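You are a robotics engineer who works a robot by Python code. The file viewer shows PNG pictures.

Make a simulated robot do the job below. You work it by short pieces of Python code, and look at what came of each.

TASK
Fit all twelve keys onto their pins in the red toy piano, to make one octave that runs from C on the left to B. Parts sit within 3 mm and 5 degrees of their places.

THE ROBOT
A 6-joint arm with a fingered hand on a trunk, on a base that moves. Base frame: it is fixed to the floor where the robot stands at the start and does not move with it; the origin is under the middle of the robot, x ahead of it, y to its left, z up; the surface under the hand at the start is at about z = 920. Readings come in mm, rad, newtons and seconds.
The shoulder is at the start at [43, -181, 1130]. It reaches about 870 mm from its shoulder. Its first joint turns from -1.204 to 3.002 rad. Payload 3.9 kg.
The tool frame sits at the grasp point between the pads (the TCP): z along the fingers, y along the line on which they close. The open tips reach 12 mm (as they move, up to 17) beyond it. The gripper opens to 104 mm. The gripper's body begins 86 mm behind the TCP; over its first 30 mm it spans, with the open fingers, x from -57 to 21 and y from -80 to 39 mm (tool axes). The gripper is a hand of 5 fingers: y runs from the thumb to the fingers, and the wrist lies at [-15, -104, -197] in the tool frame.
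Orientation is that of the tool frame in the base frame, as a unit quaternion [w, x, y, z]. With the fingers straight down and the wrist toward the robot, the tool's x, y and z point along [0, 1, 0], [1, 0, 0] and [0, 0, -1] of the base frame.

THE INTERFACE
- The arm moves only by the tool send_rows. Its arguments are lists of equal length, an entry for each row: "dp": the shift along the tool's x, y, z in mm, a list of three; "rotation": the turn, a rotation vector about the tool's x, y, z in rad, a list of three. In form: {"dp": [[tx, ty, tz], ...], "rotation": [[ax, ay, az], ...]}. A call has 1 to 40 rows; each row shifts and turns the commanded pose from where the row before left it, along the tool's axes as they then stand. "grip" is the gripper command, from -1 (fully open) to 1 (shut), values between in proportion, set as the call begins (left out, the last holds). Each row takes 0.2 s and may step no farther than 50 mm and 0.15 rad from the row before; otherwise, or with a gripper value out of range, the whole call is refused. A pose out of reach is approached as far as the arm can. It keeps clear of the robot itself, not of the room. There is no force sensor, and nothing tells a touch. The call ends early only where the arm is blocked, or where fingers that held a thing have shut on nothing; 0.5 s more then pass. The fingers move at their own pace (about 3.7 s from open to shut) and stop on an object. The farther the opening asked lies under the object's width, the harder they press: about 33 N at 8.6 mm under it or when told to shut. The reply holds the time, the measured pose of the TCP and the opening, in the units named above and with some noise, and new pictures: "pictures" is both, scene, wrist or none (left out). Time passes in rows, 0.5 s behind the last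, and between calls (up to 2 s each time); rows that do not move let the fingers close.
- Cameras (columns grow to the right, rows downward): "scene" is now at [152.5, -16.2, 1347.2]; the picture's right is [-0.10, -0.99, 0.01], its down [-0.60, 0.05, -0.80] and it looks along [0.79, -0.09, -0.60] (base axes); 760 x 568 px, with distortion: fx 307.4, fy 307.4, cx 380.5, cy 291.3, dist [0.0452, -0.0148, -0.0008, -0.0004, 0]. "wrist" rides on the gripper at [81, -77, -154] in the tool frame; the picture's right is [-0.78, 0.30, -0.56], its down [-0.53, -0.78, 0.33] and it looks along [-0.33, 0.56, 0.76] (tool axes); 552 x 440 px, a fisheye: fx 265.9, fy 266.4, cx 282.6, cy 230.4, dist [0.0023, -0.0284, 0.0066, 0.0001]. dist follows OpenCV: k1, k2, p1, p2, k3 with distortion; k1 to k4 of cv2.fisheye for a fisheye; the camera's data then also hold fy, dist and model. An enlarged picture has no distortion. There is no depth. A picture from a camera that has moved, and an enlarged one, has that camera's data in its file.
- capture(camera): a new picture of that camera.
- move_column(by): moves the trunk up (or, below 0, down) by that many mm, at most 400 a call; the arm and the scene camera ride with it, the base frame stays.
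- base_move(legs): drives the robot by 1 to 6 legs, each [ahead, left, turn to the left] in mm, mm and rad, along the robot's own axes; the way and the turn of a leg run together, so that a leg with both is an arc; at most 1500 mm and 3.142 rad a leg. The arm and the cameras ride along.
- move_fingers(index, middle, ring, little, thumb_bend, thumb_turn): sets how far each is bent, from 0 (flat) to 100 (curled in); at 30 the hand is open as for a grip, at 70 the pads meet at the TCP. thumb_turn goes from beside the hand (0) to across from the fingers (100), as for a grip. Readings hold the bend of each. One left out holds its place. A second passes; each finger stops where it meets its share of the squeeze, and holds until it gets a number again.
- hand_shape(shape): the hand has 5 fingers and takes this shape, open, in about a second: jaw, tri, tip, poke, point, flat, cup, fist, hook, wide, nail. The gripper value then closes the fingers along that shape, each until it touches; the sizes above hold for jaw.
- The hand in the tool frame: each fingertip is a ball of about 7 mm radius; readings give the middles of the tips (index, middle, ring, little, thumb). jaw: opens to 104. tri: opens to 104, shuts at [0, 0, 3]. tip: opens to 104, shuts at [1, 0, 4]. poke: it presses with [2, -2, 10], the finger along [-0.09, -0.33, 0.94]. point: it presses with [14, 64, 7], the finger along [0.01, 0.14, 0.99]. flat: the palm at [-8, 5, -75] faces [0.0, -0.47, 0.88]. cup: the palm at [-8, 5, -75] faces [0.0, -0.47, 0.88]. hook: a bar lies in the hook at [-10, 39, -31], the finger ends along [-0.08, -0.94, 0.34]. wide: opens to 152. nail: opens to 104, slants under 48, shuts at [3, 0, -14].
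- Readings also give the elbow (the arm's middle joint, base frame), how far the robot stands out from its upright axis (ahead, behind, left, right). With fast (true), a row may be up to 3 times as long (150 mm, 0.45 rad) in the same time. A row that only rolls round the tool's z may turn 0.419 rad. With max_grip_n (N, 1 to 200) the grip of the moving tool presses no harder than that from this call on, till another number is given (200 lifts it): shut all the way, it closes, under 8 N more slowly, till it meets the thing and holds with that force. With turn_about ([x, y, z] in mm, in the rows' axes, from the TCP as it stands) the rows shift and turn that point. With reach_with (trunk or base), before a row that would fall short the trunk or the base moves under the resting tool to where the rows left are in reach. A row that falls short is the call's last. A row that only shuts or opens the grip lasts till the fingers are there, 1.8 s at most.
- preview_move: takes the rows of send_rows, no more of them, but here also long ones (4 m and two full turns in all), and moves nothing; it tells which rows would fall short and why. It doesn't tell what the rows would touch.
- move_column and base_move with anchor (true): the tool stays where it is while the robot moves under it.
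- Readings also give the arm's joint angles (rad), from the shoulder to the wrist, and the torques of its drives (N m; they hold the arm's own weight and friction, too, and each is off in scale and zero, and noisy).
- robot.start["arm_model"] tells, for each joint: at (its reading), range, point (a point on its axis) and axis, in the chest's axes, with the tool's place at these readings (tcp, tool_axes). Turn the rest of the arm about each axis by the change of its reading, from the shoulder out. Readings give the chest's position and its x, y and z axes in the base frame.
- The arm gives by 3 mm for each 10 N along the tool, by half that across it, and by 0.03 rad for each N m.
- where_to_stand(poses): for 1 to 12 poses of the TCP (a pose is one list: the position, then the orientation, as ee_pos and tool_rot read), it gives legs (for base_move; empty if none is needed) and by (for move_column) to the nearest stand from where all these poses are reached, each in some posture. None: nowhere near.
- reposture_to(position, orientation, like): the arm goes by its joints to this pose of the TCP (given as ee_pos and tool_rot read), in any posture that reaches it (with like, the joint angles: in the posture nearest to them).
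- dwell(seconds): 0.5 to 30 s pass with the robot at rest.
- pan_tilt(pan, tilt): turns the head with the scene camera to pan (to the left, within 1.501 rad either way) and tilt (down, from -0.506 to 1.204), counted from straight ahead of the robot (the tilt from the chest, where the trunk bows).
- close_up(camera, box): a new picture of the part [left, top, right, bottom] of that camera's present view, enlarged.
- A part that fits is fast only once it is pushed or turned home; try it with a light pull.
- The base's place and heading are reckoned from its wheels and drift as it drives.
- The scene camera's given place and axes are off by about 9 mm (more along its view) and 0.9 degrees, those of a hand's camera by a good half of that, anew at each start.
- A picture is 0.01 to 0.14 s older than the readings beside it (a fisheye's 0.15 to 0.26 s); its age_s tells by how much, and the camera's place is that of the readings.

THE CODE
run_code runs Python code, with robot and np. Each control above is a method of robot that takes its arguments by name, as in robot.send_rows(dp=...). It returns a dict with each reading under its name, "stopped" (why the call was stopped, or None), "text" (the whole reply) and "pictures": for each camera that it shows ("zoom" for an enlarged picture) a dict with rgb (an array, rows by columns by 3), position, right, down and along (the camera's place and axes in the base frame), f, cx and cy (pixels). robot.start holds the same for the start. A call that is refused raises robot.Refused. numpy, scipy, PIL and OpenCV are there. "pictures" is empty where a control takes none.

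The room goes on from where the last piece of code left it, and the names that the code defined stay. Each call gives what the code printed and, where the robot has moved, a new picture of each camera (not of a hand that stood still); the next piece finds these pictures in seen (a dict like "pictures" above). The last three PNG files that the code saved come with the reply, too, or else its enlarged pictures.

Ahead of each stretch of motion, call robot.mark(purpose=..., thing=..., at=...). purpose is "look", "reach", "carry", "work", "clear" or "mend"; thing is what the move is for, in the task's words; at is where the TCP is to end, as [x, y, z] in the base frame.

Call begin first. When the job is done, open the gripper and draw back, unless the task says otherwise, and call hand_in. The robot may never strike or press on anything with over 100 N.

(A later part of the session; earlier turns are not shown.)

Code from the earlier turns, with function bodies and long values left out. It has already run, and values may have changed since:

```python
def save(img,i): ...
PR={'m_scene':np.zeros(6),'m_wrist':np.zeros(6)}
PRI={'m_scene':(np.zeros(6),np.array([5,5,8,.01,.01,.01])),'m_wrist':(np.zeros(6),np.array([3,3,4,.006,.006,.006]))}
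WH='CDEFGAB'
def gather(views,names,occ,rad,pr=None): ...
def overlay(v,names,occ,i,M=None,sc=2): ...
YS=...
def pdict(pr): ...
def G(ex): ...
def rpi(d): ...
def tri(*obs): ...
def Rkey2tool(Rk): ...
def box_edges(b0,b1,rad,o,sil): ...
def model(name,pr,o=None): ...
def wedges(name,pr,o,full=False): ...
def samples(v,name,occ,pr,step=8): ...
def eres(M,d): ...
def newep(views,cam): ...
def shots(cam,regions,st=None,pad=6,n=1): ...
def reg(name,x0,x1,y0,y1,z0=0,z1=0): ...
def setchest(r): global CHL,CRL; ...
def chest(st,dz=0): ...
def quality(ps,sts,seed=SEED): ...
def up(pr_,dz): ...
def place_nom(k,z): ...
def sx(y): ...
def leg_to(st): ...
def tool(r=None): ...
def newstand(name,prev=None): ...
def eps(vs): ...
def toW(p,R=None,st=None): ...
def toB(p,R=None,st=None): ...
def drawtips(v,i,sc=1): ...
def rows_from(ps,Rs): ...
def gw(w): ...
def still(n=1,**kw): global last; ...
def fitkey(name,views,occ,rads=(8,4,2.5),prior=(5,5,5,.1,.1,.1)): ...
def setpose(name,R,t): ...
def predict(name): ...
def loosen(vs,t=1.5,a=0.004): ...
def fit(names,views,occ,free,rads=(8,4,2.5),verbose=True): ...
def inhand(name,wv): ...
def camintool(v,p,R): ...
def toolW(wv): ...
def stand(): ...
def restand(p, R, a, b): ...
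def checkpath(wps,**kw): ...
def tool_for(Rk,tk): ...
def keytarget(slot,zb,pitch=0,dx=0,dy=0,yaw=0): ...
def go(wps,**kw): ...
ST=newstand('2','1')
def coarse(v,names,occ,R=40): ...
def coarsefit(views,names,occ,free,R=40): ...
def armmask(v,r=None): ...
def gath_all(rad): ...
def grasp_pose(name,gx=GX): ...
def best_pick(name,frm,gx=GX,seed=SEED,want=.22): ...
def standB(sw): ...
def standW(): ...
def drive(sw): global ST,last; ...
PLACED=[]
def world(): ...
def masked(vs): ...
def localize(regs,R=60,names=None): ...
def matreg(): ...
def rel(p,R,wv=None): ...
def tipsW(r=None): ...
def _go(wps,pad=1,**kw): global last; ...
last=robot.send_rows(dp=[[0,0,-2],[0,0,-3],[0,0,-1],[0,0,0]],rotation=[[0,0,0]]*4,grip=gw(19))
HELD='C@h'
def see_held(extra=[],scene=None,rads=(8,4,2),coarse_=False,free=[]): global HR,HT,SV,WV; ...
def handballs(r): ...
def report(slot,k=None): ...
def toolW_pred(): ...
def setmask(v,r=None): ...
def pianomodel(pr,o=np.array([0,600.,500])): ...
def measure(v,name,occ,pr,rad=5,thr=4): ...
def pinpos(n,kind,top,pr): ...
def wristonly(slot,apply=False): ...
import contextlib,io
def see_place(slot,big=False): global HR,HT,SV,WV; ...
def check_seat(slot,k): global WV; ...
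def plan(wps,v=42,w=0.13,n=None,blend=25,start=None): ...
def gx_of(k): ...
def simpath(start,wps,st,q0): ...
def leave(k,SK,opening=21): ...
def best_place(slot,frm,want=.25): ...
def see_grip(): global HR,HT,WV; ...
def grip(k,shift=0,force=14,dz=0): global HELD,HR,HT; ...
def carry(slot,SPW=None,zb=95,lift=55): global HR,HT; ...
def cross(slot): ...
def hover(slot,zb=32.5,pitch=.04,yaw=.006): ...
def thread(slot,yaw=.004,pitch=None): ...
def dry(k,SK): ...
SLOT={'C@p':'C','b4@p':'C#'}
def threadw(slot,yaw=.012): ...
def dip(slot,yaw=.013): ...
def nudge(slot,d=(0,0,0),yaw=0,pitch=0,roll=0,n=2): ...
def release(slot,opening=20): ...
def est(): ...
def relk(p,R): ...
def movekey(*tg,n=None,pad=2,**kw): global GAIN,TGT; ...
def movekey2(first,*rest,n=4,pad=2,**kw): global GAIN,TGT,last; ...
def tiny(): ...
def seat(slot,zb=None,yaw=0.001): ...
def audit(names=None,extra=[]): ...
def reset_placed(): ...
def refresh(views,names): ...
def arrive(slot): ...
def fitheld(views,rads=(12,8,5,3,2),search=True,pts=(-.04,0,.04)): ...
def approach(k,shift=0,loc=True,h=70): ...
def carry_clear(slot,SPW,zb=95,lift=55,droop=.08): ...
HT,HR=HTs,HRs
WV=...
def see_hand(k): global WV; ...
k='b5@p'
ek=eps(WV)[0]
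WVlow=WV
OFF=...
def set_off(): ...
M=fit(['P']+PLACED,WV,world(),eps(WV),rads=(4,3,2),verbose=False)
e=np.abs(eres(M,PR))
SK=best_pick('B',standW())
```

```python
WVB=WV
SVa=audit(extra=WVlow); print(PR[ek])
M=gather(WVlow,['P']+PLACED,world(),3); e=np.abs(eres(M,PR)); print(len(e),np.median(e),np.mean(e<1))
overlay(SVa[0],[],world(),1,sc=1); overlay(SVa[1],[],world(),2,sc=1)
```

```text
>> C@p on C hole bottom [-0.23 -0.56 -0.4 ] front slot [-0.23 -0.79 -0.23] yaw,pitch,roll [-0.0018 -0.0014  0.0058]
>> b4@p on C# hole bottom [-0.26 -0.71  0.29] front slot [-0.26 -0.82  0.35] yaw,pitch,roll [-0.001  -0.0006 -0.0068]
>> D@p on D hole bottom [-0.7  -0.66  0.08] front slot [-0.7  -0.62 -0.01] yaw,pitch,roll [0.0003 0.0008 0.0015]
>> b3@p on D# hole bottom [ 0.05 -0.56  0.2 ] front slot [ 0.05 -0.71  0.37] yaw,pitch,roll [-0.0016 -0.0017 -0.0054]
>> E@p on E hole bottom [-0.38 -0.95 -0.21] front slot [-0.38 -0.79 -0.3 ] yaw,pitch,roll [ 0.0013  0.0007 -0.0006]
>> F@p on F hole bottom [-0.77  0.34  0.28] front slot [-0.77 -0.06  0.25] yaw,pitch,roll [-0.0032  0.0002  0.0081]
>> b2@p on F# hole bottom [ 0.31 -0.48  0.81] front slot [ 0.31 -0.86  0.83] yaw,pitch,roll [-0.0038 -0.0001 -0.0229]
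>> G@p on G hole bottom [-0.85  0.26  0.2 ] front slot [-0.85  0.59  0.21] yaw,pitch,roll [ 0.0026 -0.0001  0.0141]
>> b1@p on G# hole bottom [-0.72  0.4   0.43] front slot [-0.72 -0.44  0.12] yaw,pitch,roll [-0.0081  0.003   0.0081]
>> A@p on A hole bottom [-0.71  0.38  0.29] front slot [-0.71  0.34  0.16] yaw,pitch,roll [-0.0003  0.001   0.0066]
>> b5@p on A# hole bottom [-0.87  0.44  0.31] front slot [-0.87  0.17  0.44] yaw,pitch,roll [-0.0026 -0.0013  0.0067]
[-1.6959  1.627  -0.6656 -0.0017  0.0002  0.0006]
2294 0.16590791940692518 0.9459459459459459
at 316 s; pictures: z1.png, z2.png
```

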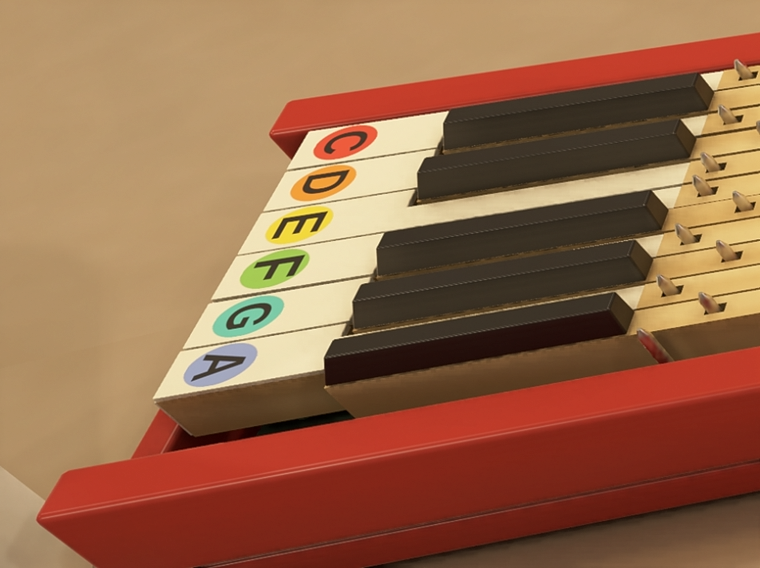

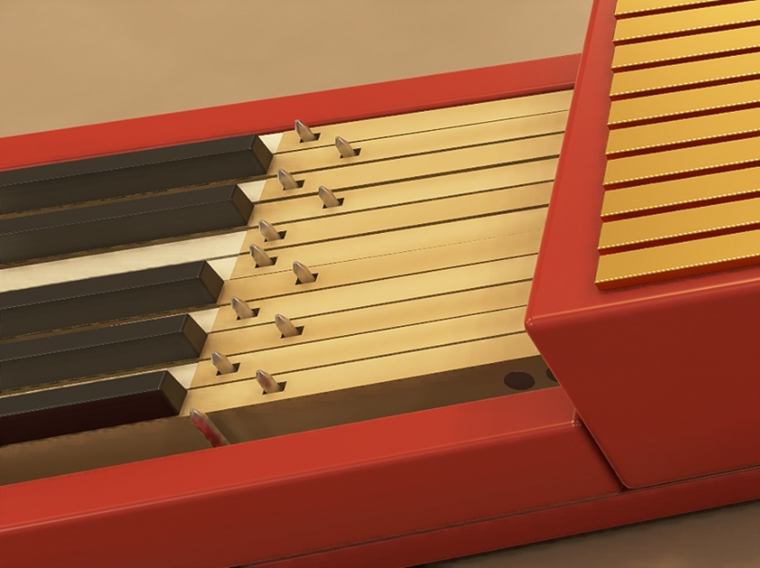

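```python
WV=WVB; KEEP={a:PR['o_'+a].copy() for a in PLACED}
grip('B',0,force=15,dz=0); overlay(WV[0],[HELD],world()+[HELD],1,sc=1)
SP=best_place('B',standW(),want=.3)
for lift,zb in ((55,95),(80,100),(100,100),(100,105),(110,105)): print(lift,zb,end=' '); carry_clear('B',SP,lift=lift,zb=zb)
```

```text
t 316.9 stop None pos [ 578.5 -134.9  942.3] err [-1.02 -1.15  0.87] [-0.0028 -0.0023 -0.0053] w 19.3 q [0.463, 0.96, 0.0, 1.239, 1.504, -1.686, -1.328] tq [8.68, 11.5, -0.53, 4.17, -0.01, 0.31, -0.06]
t 318.2 None [578.6, -135.1, 942.7] w 6.7 [[8.5, 9.5, 4.0], [-10.2, 9.5, 4.3], [-24.2, -6.9, -61.6], [-36.1, -7.8, -67.6], [-0.2, -11.6, 3.6]] [67.0, 68.0, 99.0, 100.0, 67.0, 100.0]
w184:B@h 156/0.24/1.00; w184:B@h 124/0.18/0.99;
  o_B@h [ 531.5508 -123.5078  947.4988    3.0925   -0.0075    0.0375] sd [0.1629 0.2957 0.5952 0.0027 0.0054 0.0031]
in hand: hole [41.0639  1.2059 -5.0886] rot [0.0346 0.0133 0.0065] top at tcp [ 0.    0.93 -4.55]
stand [ -6.8 200.    0.6] quality 0.30 [   1.     -0.1     0.75   -0.63   -1.36    0.83   63.62 1125.9 ]
55 95 end [ 719.9731  198.1071 1065.1403] min clearance over box -13.53819526582322
80 100 end [ 719.9753  198.1081 1070.1403] min clearance over box -3.567853021174301
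100 100 end [ 719.9753  198.1081 1070.1403] min clearance over box 1.8399941591867446
100 105 end [ 719.9775  198.1091 1075.1403] min clearance over box 5.40530994190749
110 105 end [ 719.9775  198.1091 1075.1403] min clearance over box 8.207760935522856
at 318 s; pictures: scene, wrist, z1.png
```

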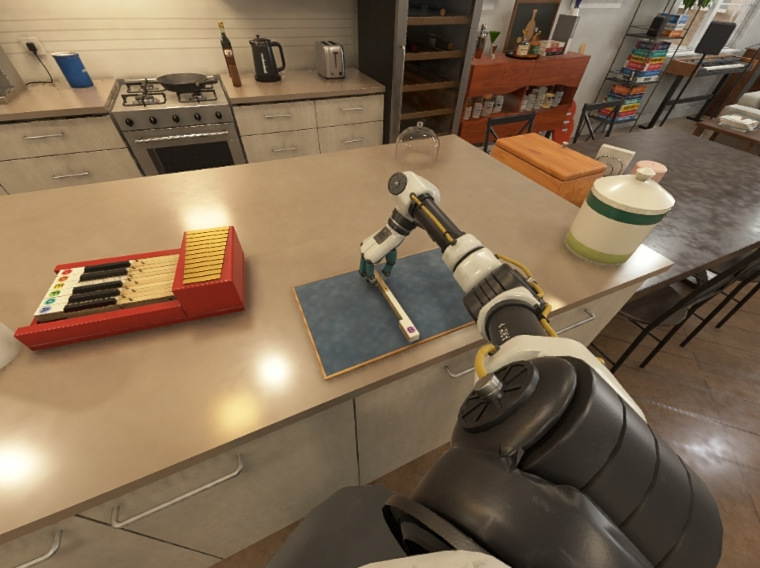

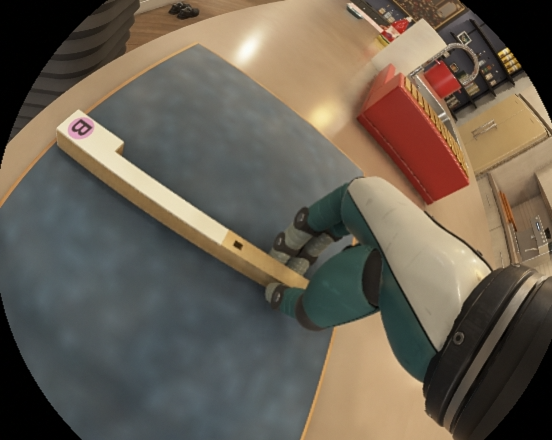

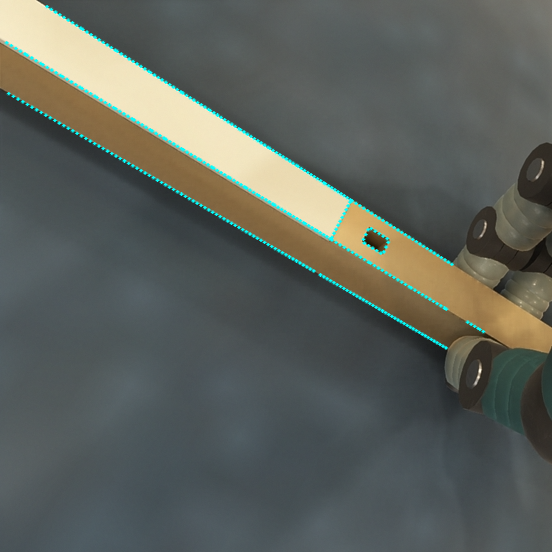

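```python
carry('B',SP,zb=108,lift=112); tiny()
```

```text
rows 21 max err 0.0 min margin 0.21 max step 0.20 min elbow z 1069 | every row is in reach fingertips at the last pose, as now bent (base frame): [[745.0, 192.0, 1071.0], [736.0, 175.0, 1072.0], [714.0, 172.0, 1136.0], [707.0, 162.0, 1143.0], [721.0, 194.0, 1072.0]]
t 323.0 stop None pos [ 731.   189.4 1075.4] err [ 0.4   1.87 -2.2 ] [-0.0008 -0.0088 -0.0003] w 6.7 q [1.068, -0.094, 0.0, 0.946, -0.555, -1.531, 0.745] tq [15.27, -0.27, -0.49, 6.75, -1.35, 0.8, 0.02]
t 324.4 drive None [ -6.224 198.667   0.608] want [ -6.8 200.    0.6]
at 324 s; pictures: scene, wrist, z1.png
```

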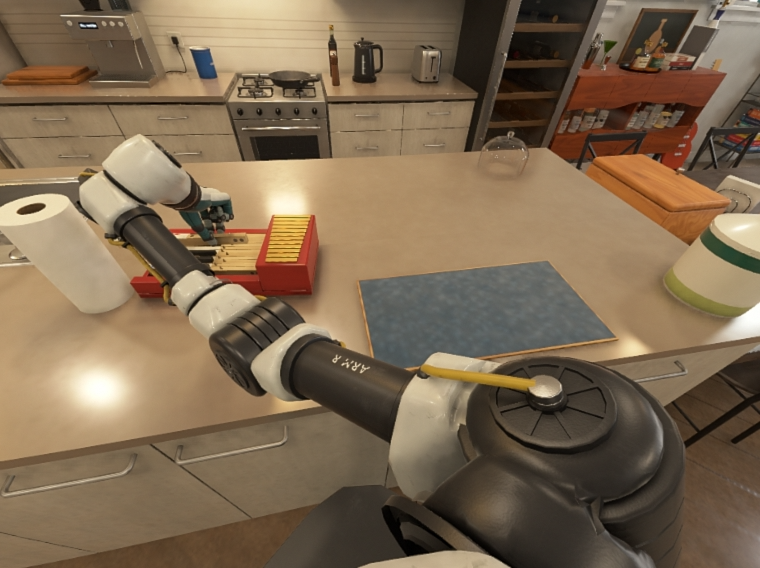

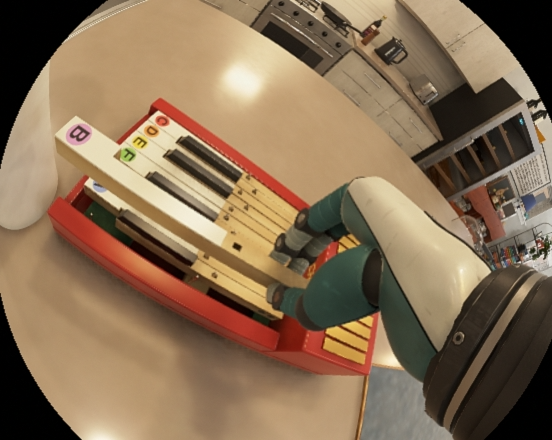

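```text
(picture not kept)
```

```python
localize([reg('P',-30,165,-100,100),reg('P',-230,-60,-100,100,0,60)],names=['P']+PLACED); see_place('B',big=True); cross('B')
overlay(WV[0],[HELD,'P']+PLACED,world()+[HELD],1,sc=1.5)
```

```text
shift [-9  3] 0.52; shift [-8  3] 0.60; 
s185:P 57/0.22/0.91; s185:C@p 28/0.17/0.82; s185:b3@p 44/0.13/0.98; s185:E@p 70/0.16/1.00; s185:F@p 55/0.27/0.95; s185:b2@p 55/0.20/1.00; s185:G@p 56/0.08/1.00; s185:b1@p 50/0.22/0.98; s185:A@p 41/0.11/1.00; s185:b5@p 38/0.07/0.97; s185:P 158/0.18/0.96; s185:C@p 42/0.13/0.86; s185:b4@p 36/0.64/0.89; s185:b3@p 48/0.09/0.98; s185:E@p 74/0.15/1.00; s185:F@p 56/0.32/0.96; s185:b2@p 54/0.15/1.00; s185:G@p 59/0.15/1.00; s185:b1@p 51/0.20/1.00; s185:A@p 43/0.12/1.00; s185:b5@p 39/0.09/1.00;
  st_26 [-7.192   0.0065  0.01  ] sd [0.2801 0.4276 0.0005]
  e_s185 [-0.0001  0.      0.0404 -0.     -0.     -0.    ] sd [0.1    0.1    0.0945 0.0002 0.0002 0.0003]
piano n2268 med 0.22 in 0.95; key n472 med 0.16 in 0.98; [-1.1889  1.9537 -0.4817 -0.0034  0.0002 -0.0005]
in hand: hole [40.752   0.7754 -3.4312] rot [ 0.0396 -0.0042 -0.0068] top at tcp [ 0.    1.05 -3.6 ]
[[7.2, 9.7, 4.6], [-9.0, 10.1, 3.4]] [-1.1, -12.7, 3.1]
>> B@h on B hole bottom [  2.48   2.92 104.56] front slot [  2.43   4.22 101.27] yaw,pitch,roll [0.0102 0.0259 0.01  ]
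with scene: >> B@h on B hole bottom [  2.5    3.34 105.5 ] front slot [  2.43   4.19 101.29] yaw,pitch,roll [0.0067 0.0331 0.008 ]
at 324 s; pictures: z1.png
```

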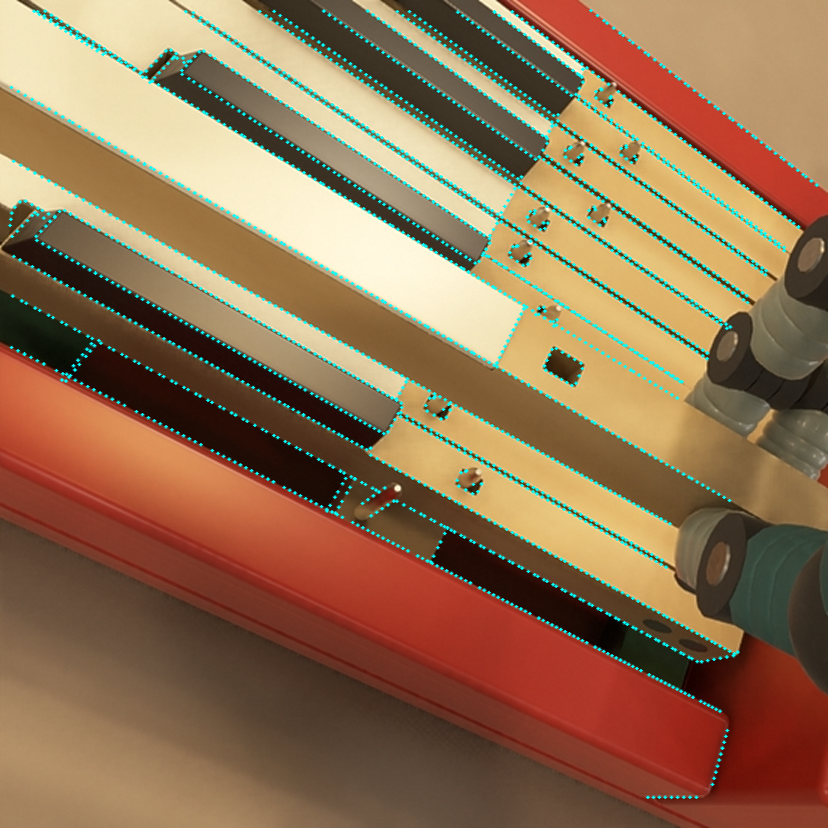

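```python
hover('B',34,.02,.007); cross('B'); overlay(WV[0],[HELD,'P']+PLACED,world()+[HELD],1,sc=1.5)
```

```text
t 326.1 stop None pos [ 715.6  360.3 1003.7] err [ 1.15 -1.46 -0.98] [-0.0011 -0.0019 -0.0032] w 6.7 q [0.956, -0.087, 0.0, 0.913, -0.569, -1.389, 0.817] tq [15.61, 0.34, -0.36, 6.96, -1.42, 0.77, 0.0]
piano n1883 med 0.22 in 0.94; key n766 med 0.14 in 0.94; [-1.0132  0.1859 -0.0591 -0.0015  0.0003 -0.0003]
in hand: hole [40.8221 -0.0004 -4.4419] rot [ 0.039  -0.0123 -0.0091] top at tcp [ 0.    0.38 -4.94]
[[7.2, 9.7, 4.6], [-9.0, 10.1, 3.4]] [-1.1, -12.7, 3.1]
>> B@h on B hole bottom [-0.39  0.59 34.4 ] front slot [-0.44  2.05 31.03] yaw,pitch,roll [ 0.0115  0.0265 -0.0034]
with scene: >> B@h on B hole bottom [-0.38  0.6  34.43] front slot [-0.44  2.04 31.03] yaw,pitch,roll [ 0.0113  0.0268 -0.0034]
at 326 s; pictures: scene, wrist, z1.png
```

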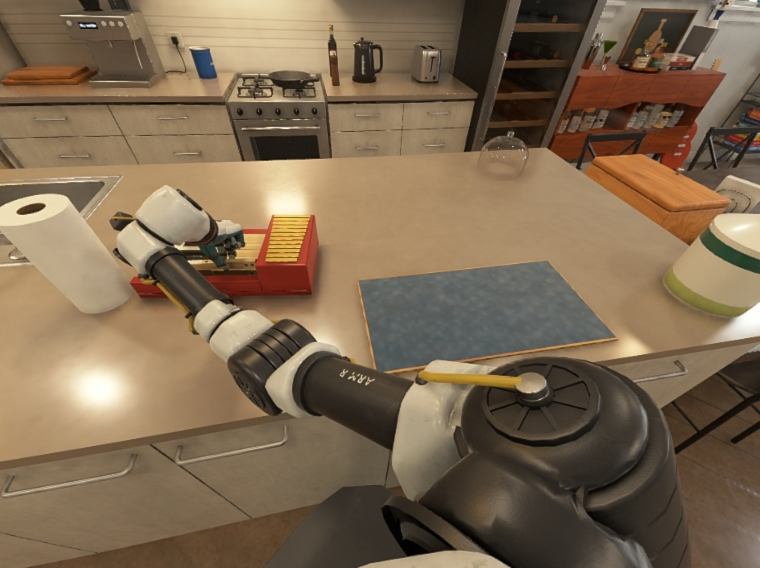

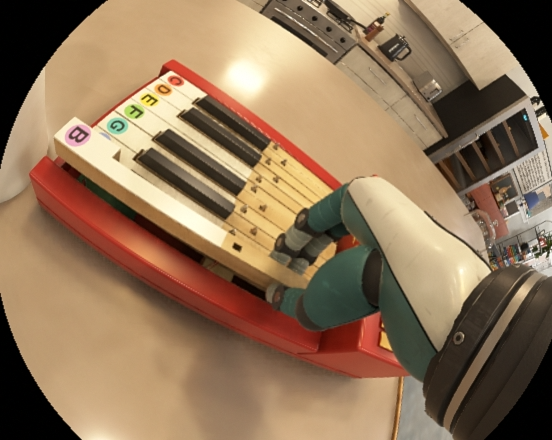

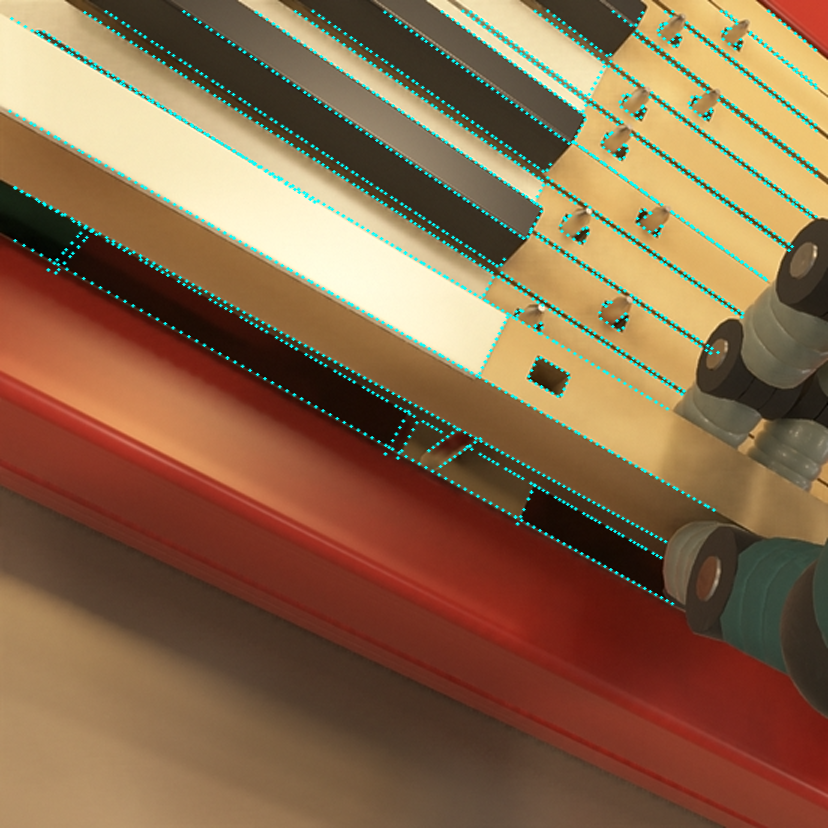

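```python
threadw('B',yaw=.006); overlay(WV[0],[HELD,'P'],world()+[HELD],1,sc=1); overlay(WV[1],[HELD,'P'],world()+[HELD],2,sc=1)
```

```text
t 327.6 stop None err [-0.74  1.33  1.28] [0.0062 0.0026 0.0049] w 6.7 tq [15.0, 0.37, -0.13, 7.19, -1.44, 0.7, -0.05]
piano n1554 med 0.28 in 0.95; key n783 med 0.16 in 0.96; [-1.7241 -0.0321 -2.0755  0.0004 -0.0068  0.0008]
in hand: hole [40.7993 -0.0145 -4.496 ] rot [ 0.039  -0.0117 -0.0093] top at tcp [ 0.    0.37 -4.97]
[[7.2, 9.7, 4.6], [-9.0, 10.1, 3.4]] [-1.1, -12.7, 3.1]
>> B@h on B hole bottom [-0.04 -1.18 21.71] front slot [-0.05 -0.41 20.96] yaw,pitch,roll [0.0061 0.0059 0.0014]
Traceback (most recent call last):
  File "code140", line 1, in <module>
    threadw('B',yaw=.006); overlay(WV[0],[HELD,'P'],world()+[HELD],1,sc=1); overlay(WV[1],[HELD,'P'],world()+[HELD],2,sc=1)
    ~~~~~~~^^^^^^^^^^^^^^
  File "code68", line 10, in threadw
    hb,fb,e=see_place(slot); assert hb[2]<26 and abs(hb[1])<1.1 and abs(e[1]-.012)<.025 and abs(fb[1])<7,'not threaded'
                                    ^^^^^^^^^^^^^^^^^^^^^^^^^^^^^^^^^^^^^^^^^^^^^^^^^^^^^^^^^^^^^^^^^^^^
AssertionError: not threaded
at 328 s; pictures: scene, wrist, 1105_zoom.png, 1106_zoom.png, 1107_zoom.png
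```

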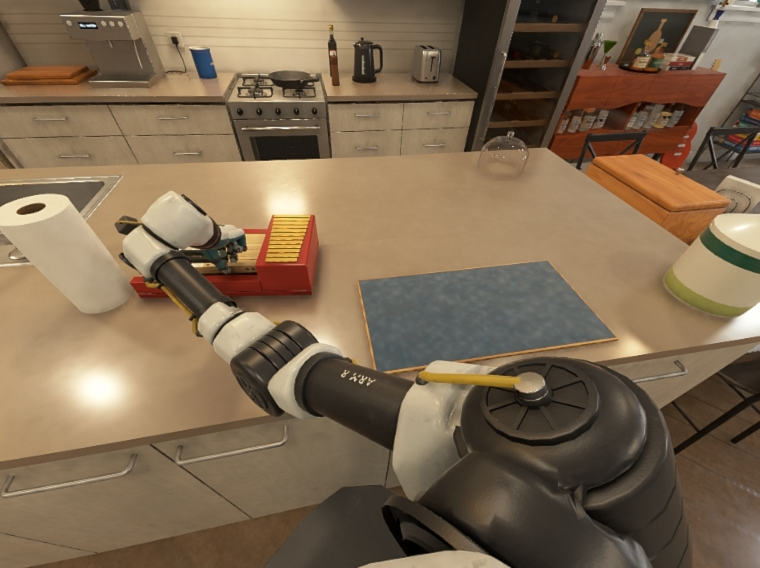

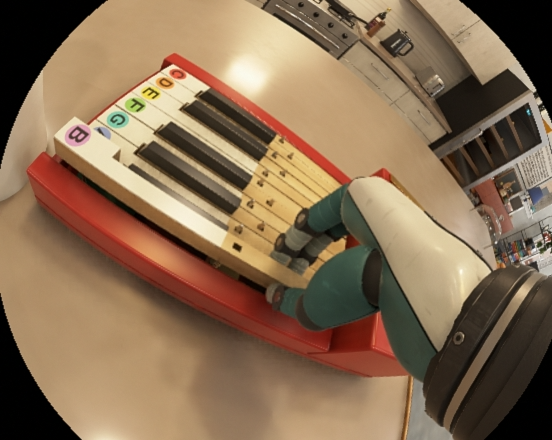

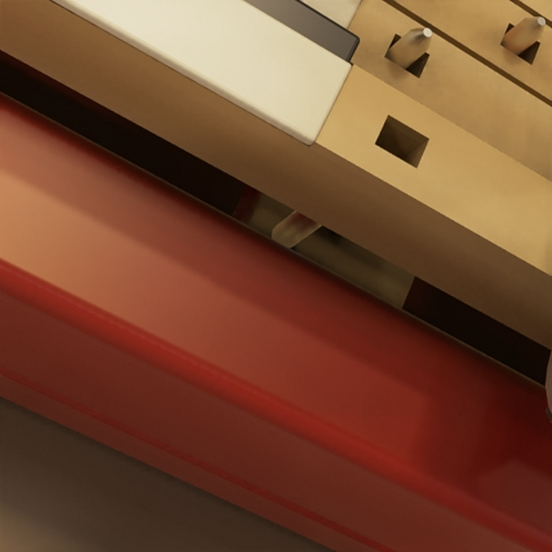

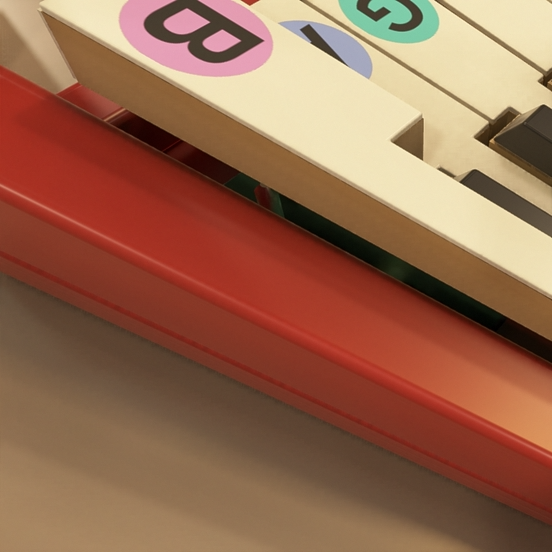

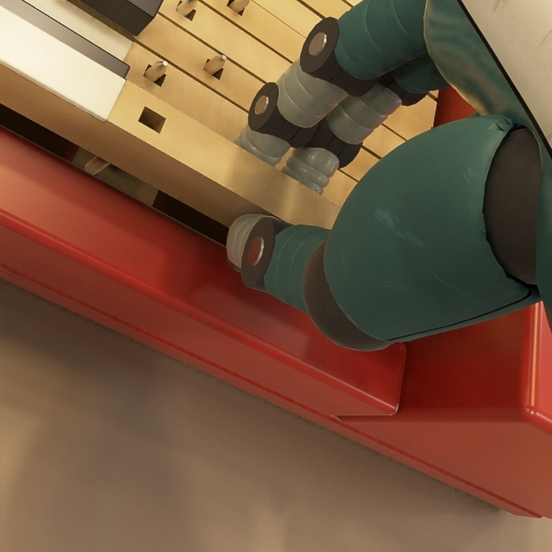

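```python
def camfit(WV,occ,names,starts=None):
    ek=eps(WV)[0]; best=None
    starts=starts or [PR[ek].copy(),np.array([-1,1,0,0,0,0.]),np.array([-1,0,0,0,0,0.]),np.array([-1,2,0,0,0,0.]),np.array([0,1,0,0,0,0.]),np.array([-2,1,0,0,0,0.]),np.array([-1,1,1,0,0,0.]),np.array([-1,1,-1,0,0,0.])]
    for s in starts:
        PR[ek]=s.copy(); M=fit(names,WV,occ,[ek],rads=(8,4,2,1.5),verbose=False); e=np.abs(eres(M,PR)); sc=np.sum(np.exp(-(e/.5)**2))
        print('  ',PR[ek].round(4),len(e),np.median(e).round(2),sc.round(0))
        if best is None or sc>best[0]: best=(sc,PR[ek].copy())
    PR[ek]=best[1]
def see_place(slot,big=False):
    global HT,HR,WV,SV
    y=YS[slot]; k=HELD; L=155 if k[0] in WH else 120; predict(k)
    WV=masked(shots('wrist',[reg(k,-40,50,-35,45),reg(k,40,L,-20,25),reg('P',-30,30,-85,70,20,30),reg('P',90,160,-100,60,18,30),reg('P',-150,0,y-20,min(y+100,105),0,30),reg('P',110,170,50,110,0,30)],ST)); loosen(WV,2,.003)
    camfit(WV,world()+[k],['P']+PLACED)
    with contextlib.redirect_stdout(io.StringIO()) as f:
        fitheld(WV); M=fit(['P',k]+PLACED,WV,world()+[k],eps(WV)+['o_'+k],rads=(2,1.5),verbose=False)
    for nm,sel in (('piano',lambda m:m[1]!=k),('key',lambda m:m[1]==k)):
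        e=np.abs(eres([m for m in M if sel(m)],PR)); print('%s n%d med %.2f in %.2f;'%(nm,len(e),np.median(e),np.mean(e<1)),end=' ')
    print(PR[eps(WV)[0]]); HT,HR=inhand(k,WV); print(last['fingertips'][:2],last['fingertips'][4]); out=report(slot)
    assert np.mean(e<1)>.85 and len(e)>120,'poor fit'
    return out
see_place('B'); overlay(WV[0],[HELD,'P']+PLACED,world()+[HELD],1,sc=1.5); overlay(WV[3],[HELD,'P']+PLACED,world()+[HELD],2,sc=1.5)
```

```text
[-1.4407  1.1046 -0.15   -0.0018 -0.0004 -0.0017] 3467 0.23 2411.0
   [-1.4394  1.1137 -0.1481 -0.0018 -0.0004 -0.0017] 3469 0.23 2412.0
   [-1.4394  1.1138 -0.148  -0.0018 -0.0004 -0.0017] 3469 0.23 2412.0
   [-1.4346  1.1256 -0.1336 -0.0018 -0.0003 -0.0017] 3469 0.23 2413.0
   [-1.4297  1.1379 -0.1189 -0.0018 -0.0003 -0.0018] 3468 0.23 2413.0
   [-1.4346  1.1256 -0.1336 -0.0018 -0.0003 -0.0017] 3469 0.23 2413.0
   [-1.4401  1.1113 -0.1493 -0.0018 -0.0004 -0.0017] 3468 0.23 2412.0
   [-1.4346  1.1256 -0.1336 -0.0018 -0.0003 -0.0017] 3469 0.23 2413.0
piano n3527 med 0.23 in 0.96; key n743 med 0.17 in 1.00; [-1.4451  1.162  -0.126  -0.0019 -0.0004 -0.0019]
in hand: hole [40.6674  0.4067 -3.6403] rot [ 0.0409 -0.0044 -0.0135] top at tcp [ 0.    0.96 -3.81]
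[[7.2, 9.7, 4.6], [-9.0, 10.1, 3.4]] [-1.1, -12.7, 3.1]
>> B@h on B hole bottom [ 0.38 -0.54 22.46] front slot [ 0.38  0.44 22.2 ] yaw,pitch,roll [0.0077 0.0021 0.0092]
at 328 s; pictures: z1.png, z2.png
```

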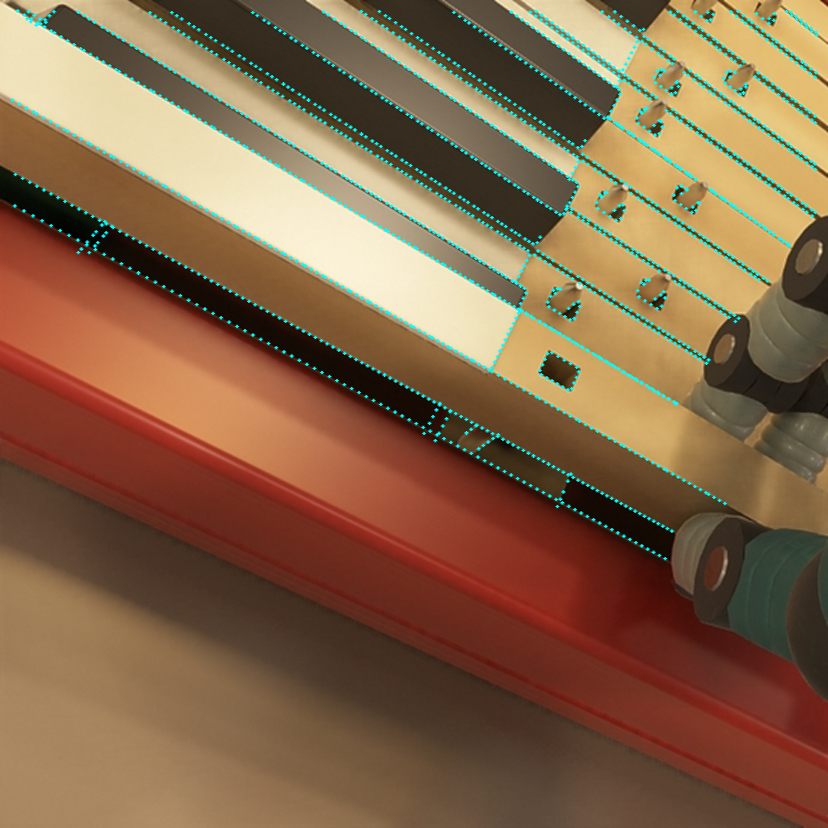

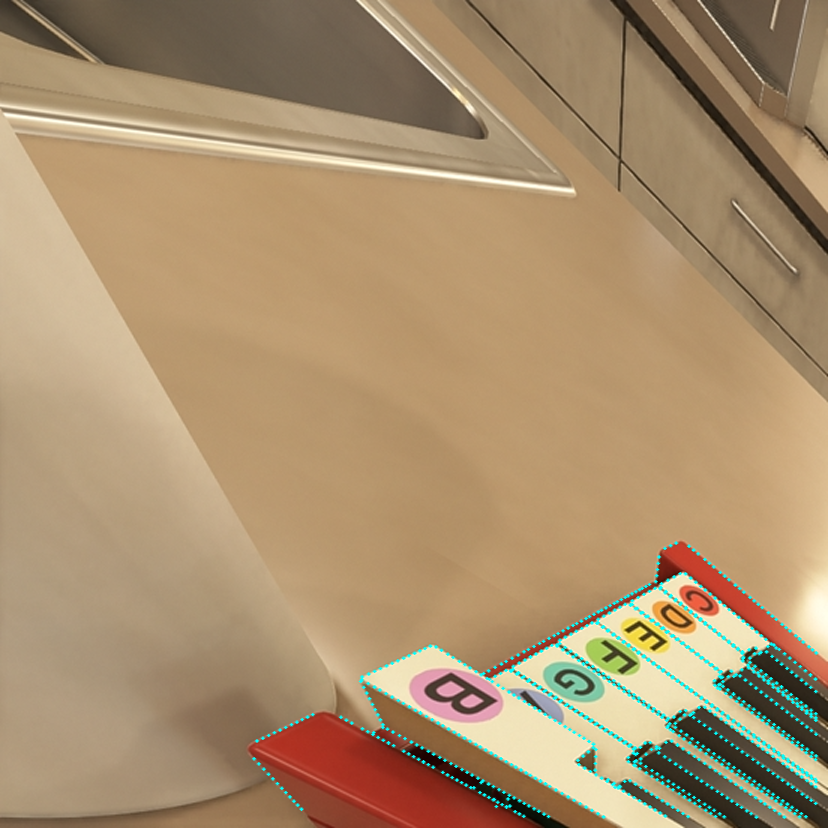

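```python
movekey2(keytarget('B',22.5,.012,dx=.2,dy=-.1,yaw=.007),keytarget('B',20.5,.068,dx=0,dy=-.1,yaw=.006),n=2)
hb,fb,e=see_place('B'); overlay(WV[0],[HELD,'P'],world()+[HELD],1,sc=1); overlay(WV[1],[HELD,'P'],world()+[HELD],2,sc=1)
```

```text
t 329.2 stop None err [-0.69 -0.54 -0.93] [-0.003   0.0006 -0.0015] w 6.7 tq [15.61, -0.04, -0.25, 6.51, -1.37, 0.81, 0.03]
   [-1.2958  1.2864  0.0627 -0.0014  0.0011 -0.0016] 3448 0.22 2460.0
   [-1.2955  1.2877  0.0635 -0.0014  0.0011 -0.0016] 3447 0.22 2459.0
   [-1.2955  1.2877  0.0635 -0.0014  0.0011 -0.0016] 3447 0.22 2459.0
   [-1.2955  1.2875  0.0634 -0.0014  0.0011 -0.0016] 3447 0.22 2459.0
   [-1.2958  1.2863  0.0627 -0.0014  0.0011 -0.0016] 3448 0.22 2460.0
   [-1.2955  1.2877  0.0635 -0.0014  0.0011 -0.0016] 3447 0.22 2459.0
   [-1.2955  1.2878  0.0635 -0.0014  0.0011 -0.0016] 3447 0.22 2459.0
   [-1.2955  1.2877  0.0635 -0.0014  0.0011 -0.0016] 3447 0.22 2459.0
piano n3521 med 0.22 in 0.96; key n735 med 0.16 in 0.99; [-1.2994  1.2998  0.0629 -0.0014  0.001  -0.0017]
in hand: hole [40.6882  0.7933 -3.3682] rot [ 0.0401 -0.0071 -0.005 ] top at tcp [ 0.    1.   -3.65]
[[7.2, 9.7, 4.6], [-9.0, 10.1, 3.4]] [-1.1, -12.7, 3.1]
>> B@h on B hole bottom [-0.8  -0.08 21.  ] front slot [-1.11 -0.39 12.17] yaw,pitch,roll [-0.0024  0.0696 -0.0016]
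at 329 s; pictures: scene, wrist, z1.png, z2.png
```

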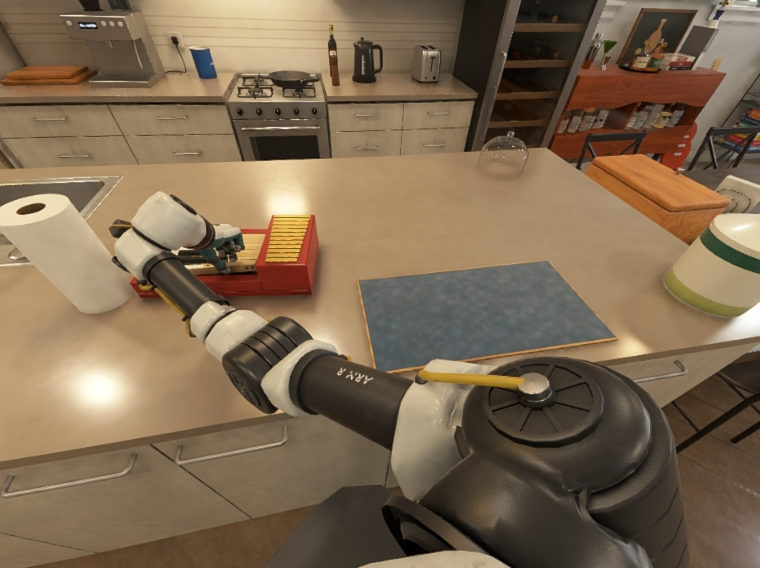

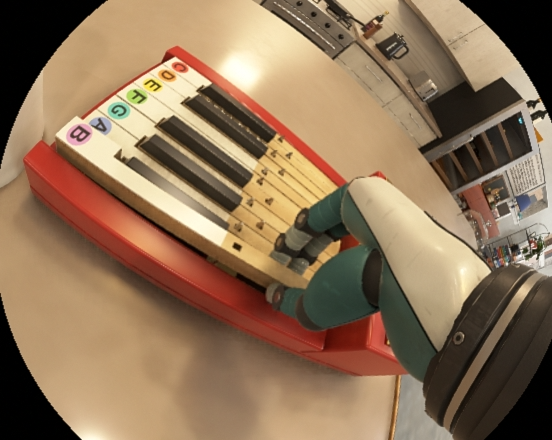

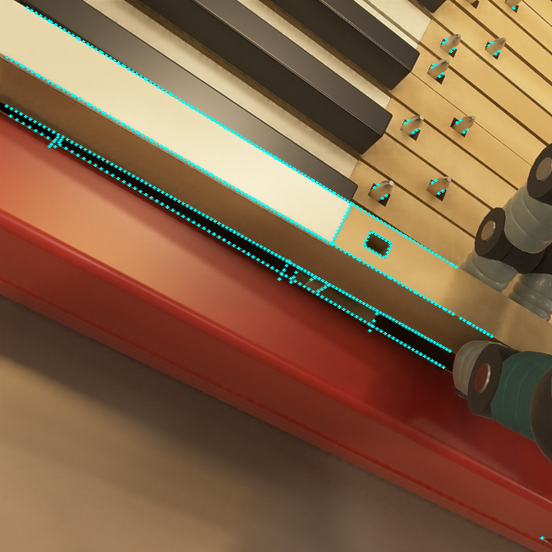

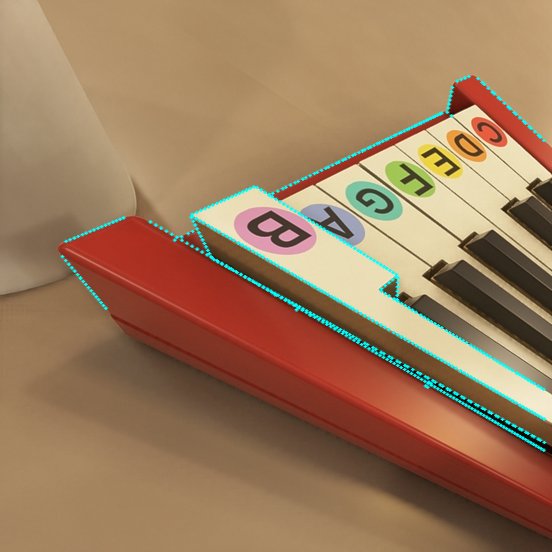

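```python
seat('B',zb=15,yaw=.003); overlay(WV[0],[HELD,'P'],world()+[HELD],1,sc=1); overlay(WV[1],[HELD,'P'],world()+[HELD],2,sc=1)
```

```text
zb 15
t 330.5 stop None err [-0.02  0.95  1.29] [ 0.0023 -0.0032 -0.0039] w 6.7 tq [15.21, -1.18, -0.57, 6.74, -1.22, 0.62, -0.03]
   [-1.3299  1.1045 -0.8925 -0.0002  0.0009 -0.0003] 3448 0.2 2518.0
   [-1.3208  1.1444 -0.869  -0.0003  0.001  -0.0004] 3446 0.2 2522.0
   [-1.321   1.1446 -0.8688 -0.0003  0.001  -0.0004] 3446 0.2 2522.0
   [-1.3208  1.1444 -0.869  -0.0003  0.001  -0.0004] 3446 0.2 2522.0
   [-1.3257  1.1271 -0.8795 -0.0003  0.0009 -0.0004] 3445 0.2 2519.0
   [-1.3208  1.1445 -0.869  -0.0003  0.001  -0.0004] 3446 0.2 2522.0
   [-1.3216  1.1422 -0.8695 -0.0003  0.0009 -0.0004] 3444 0.2 2520.0
   [-1.3208  1.1445 -0.869  -0.0003  0.001  -0.0004] 3446 0.2 2522.0
piano n3478 med 0.20 in 0.97; key n693 med 0.15 in 0.97; [-1.3238  1.1684 -0.8805 -0.0003  0.0009 -0.0005]
in hand: hole [40.4634  0.9843 -4.6057] rot [0.0408 0.0136 0.0008] top at tcp [ 0.    0.94 -4.06]
[[7.2, 9.7, 4.6], [-9.0, 10.1, 3.4]] [-1.1, -12.7, 3.1]
>> B@h on B hole bottom [ 0.39  0.06 16.93] front slot [-0.01 -0.13  6.85] yaw,pitch,roll [-0.0015  0.0794  0.0021]
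Traceback (most recent call last):
  File "code143", line 1, in <module>
    seat('B',zb=15,yaw=.003); overlay(WV[0],[HELD,'P'],world()+[HELD],1,sc=1); overlay(WV[1],[HELD,'P'],world()+[HELD],2,sc=1)
    ~~~~^^^^^^^^^^^^^^^^^^^^
  File "code81", line 6, in seat
    hb,fb,e=see_place(slot); assert hb[2]<18.5 and abs(fb[1])<1.1 and fb[2]<6.2,'front pin not in'
                                    ^^^^^^^^^^^^^^^^^^^^^^^^^^^^^^^^^^^^^^^^^^^
AssertionError: front pin not in
at 331 s; pictures: scene, wrist, 1130_zoom.png, 1131_zoom.png, 1132_zoom.png
```

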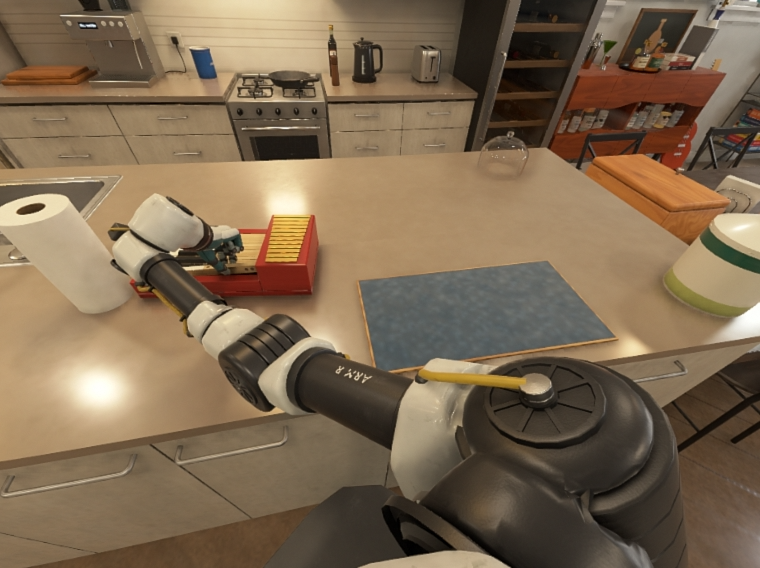

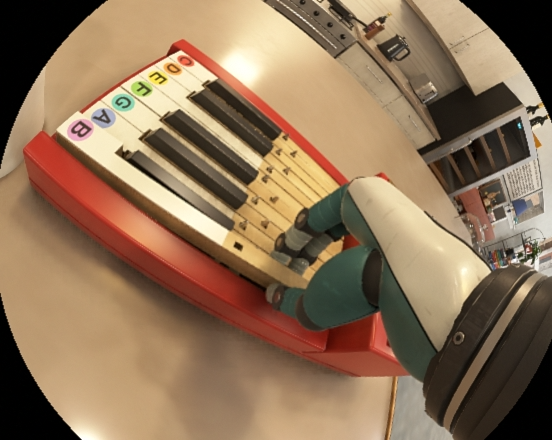

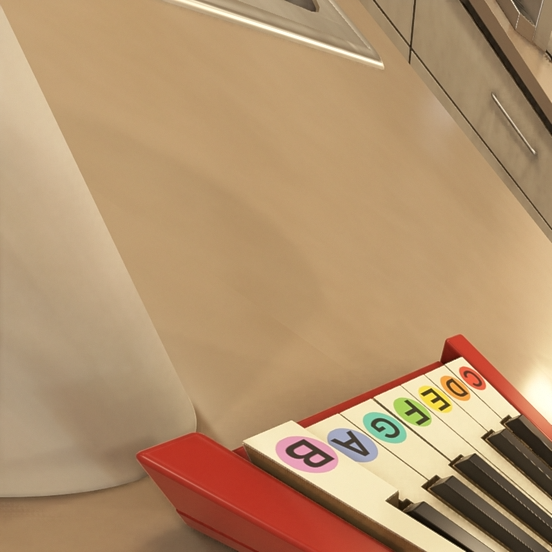

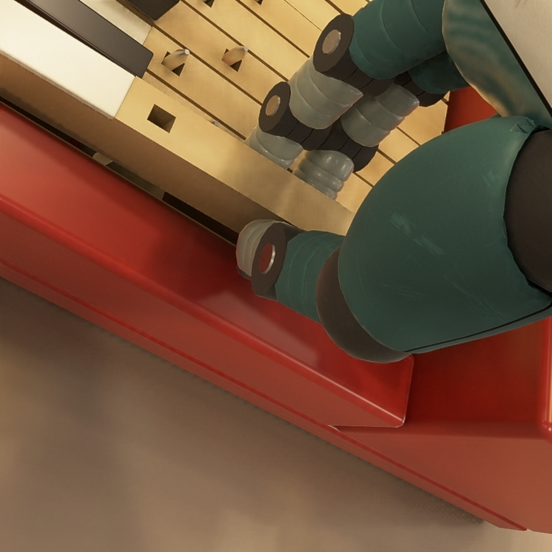

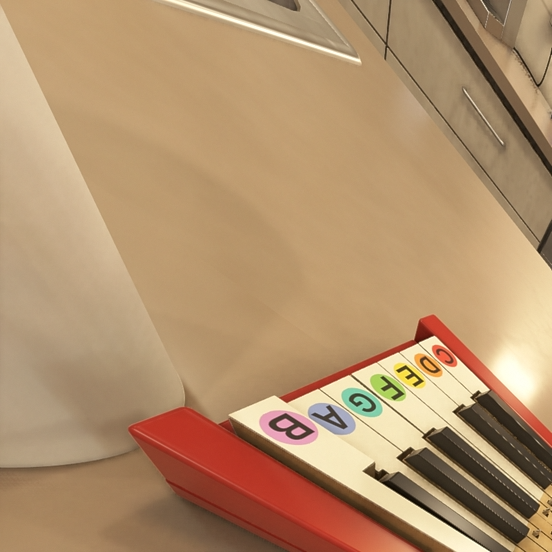

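```python
sv=cross('B')
sv2=masked(shots('scene',[reg('P',100,170,40,110,0,35)],ST))
keep={a:PR[a].copy() for a in eps(WV)+['o_'+HELD]}
fit(['P',HELD]+PLACED,WV+sv+sv2,world()+[HELD],eps(WV+sv+sv2)+['o_'+HELD],rads=(5,3,2),verbose=False); report('B')
overlay(sv2[0],[HELD,'P','A@p'],world()+[HELD],1,sc=1.3); overlay(sv2[0],[],world()+[HELD],2,sc=1.3)
PR.update(keep)
r=robot.close_up(camera='wrist',box=[45,95,145,195]); save(r['pictures']['zoom']['rgb'],3)
print(pinpos('B','f',0,PR),pinpos('B','b',0,PR),pinpos('A','f',0,PR))
```

```text
with scene: >> B@h on B hole bottom [ 0.51  0.43 17.66] front slot [ 0.04 -0.2   6.78] yaw,pitch,roll [-0.0049  0.0858  0.    ]
>> B@h on B hole bottom [ 0.51  0.43 17.67] front slot [ 0.04 -0.2   6.78] yaw,pitch,roll [-0.005   0.0858  0.    ]
[126.9867  75.5804  -7.7741] [ 0.     75.5804  0.    ] [126.9867  48.7051  -7.7741]
at 331 s; pictures: z1.png, z2.png, z3.png
```

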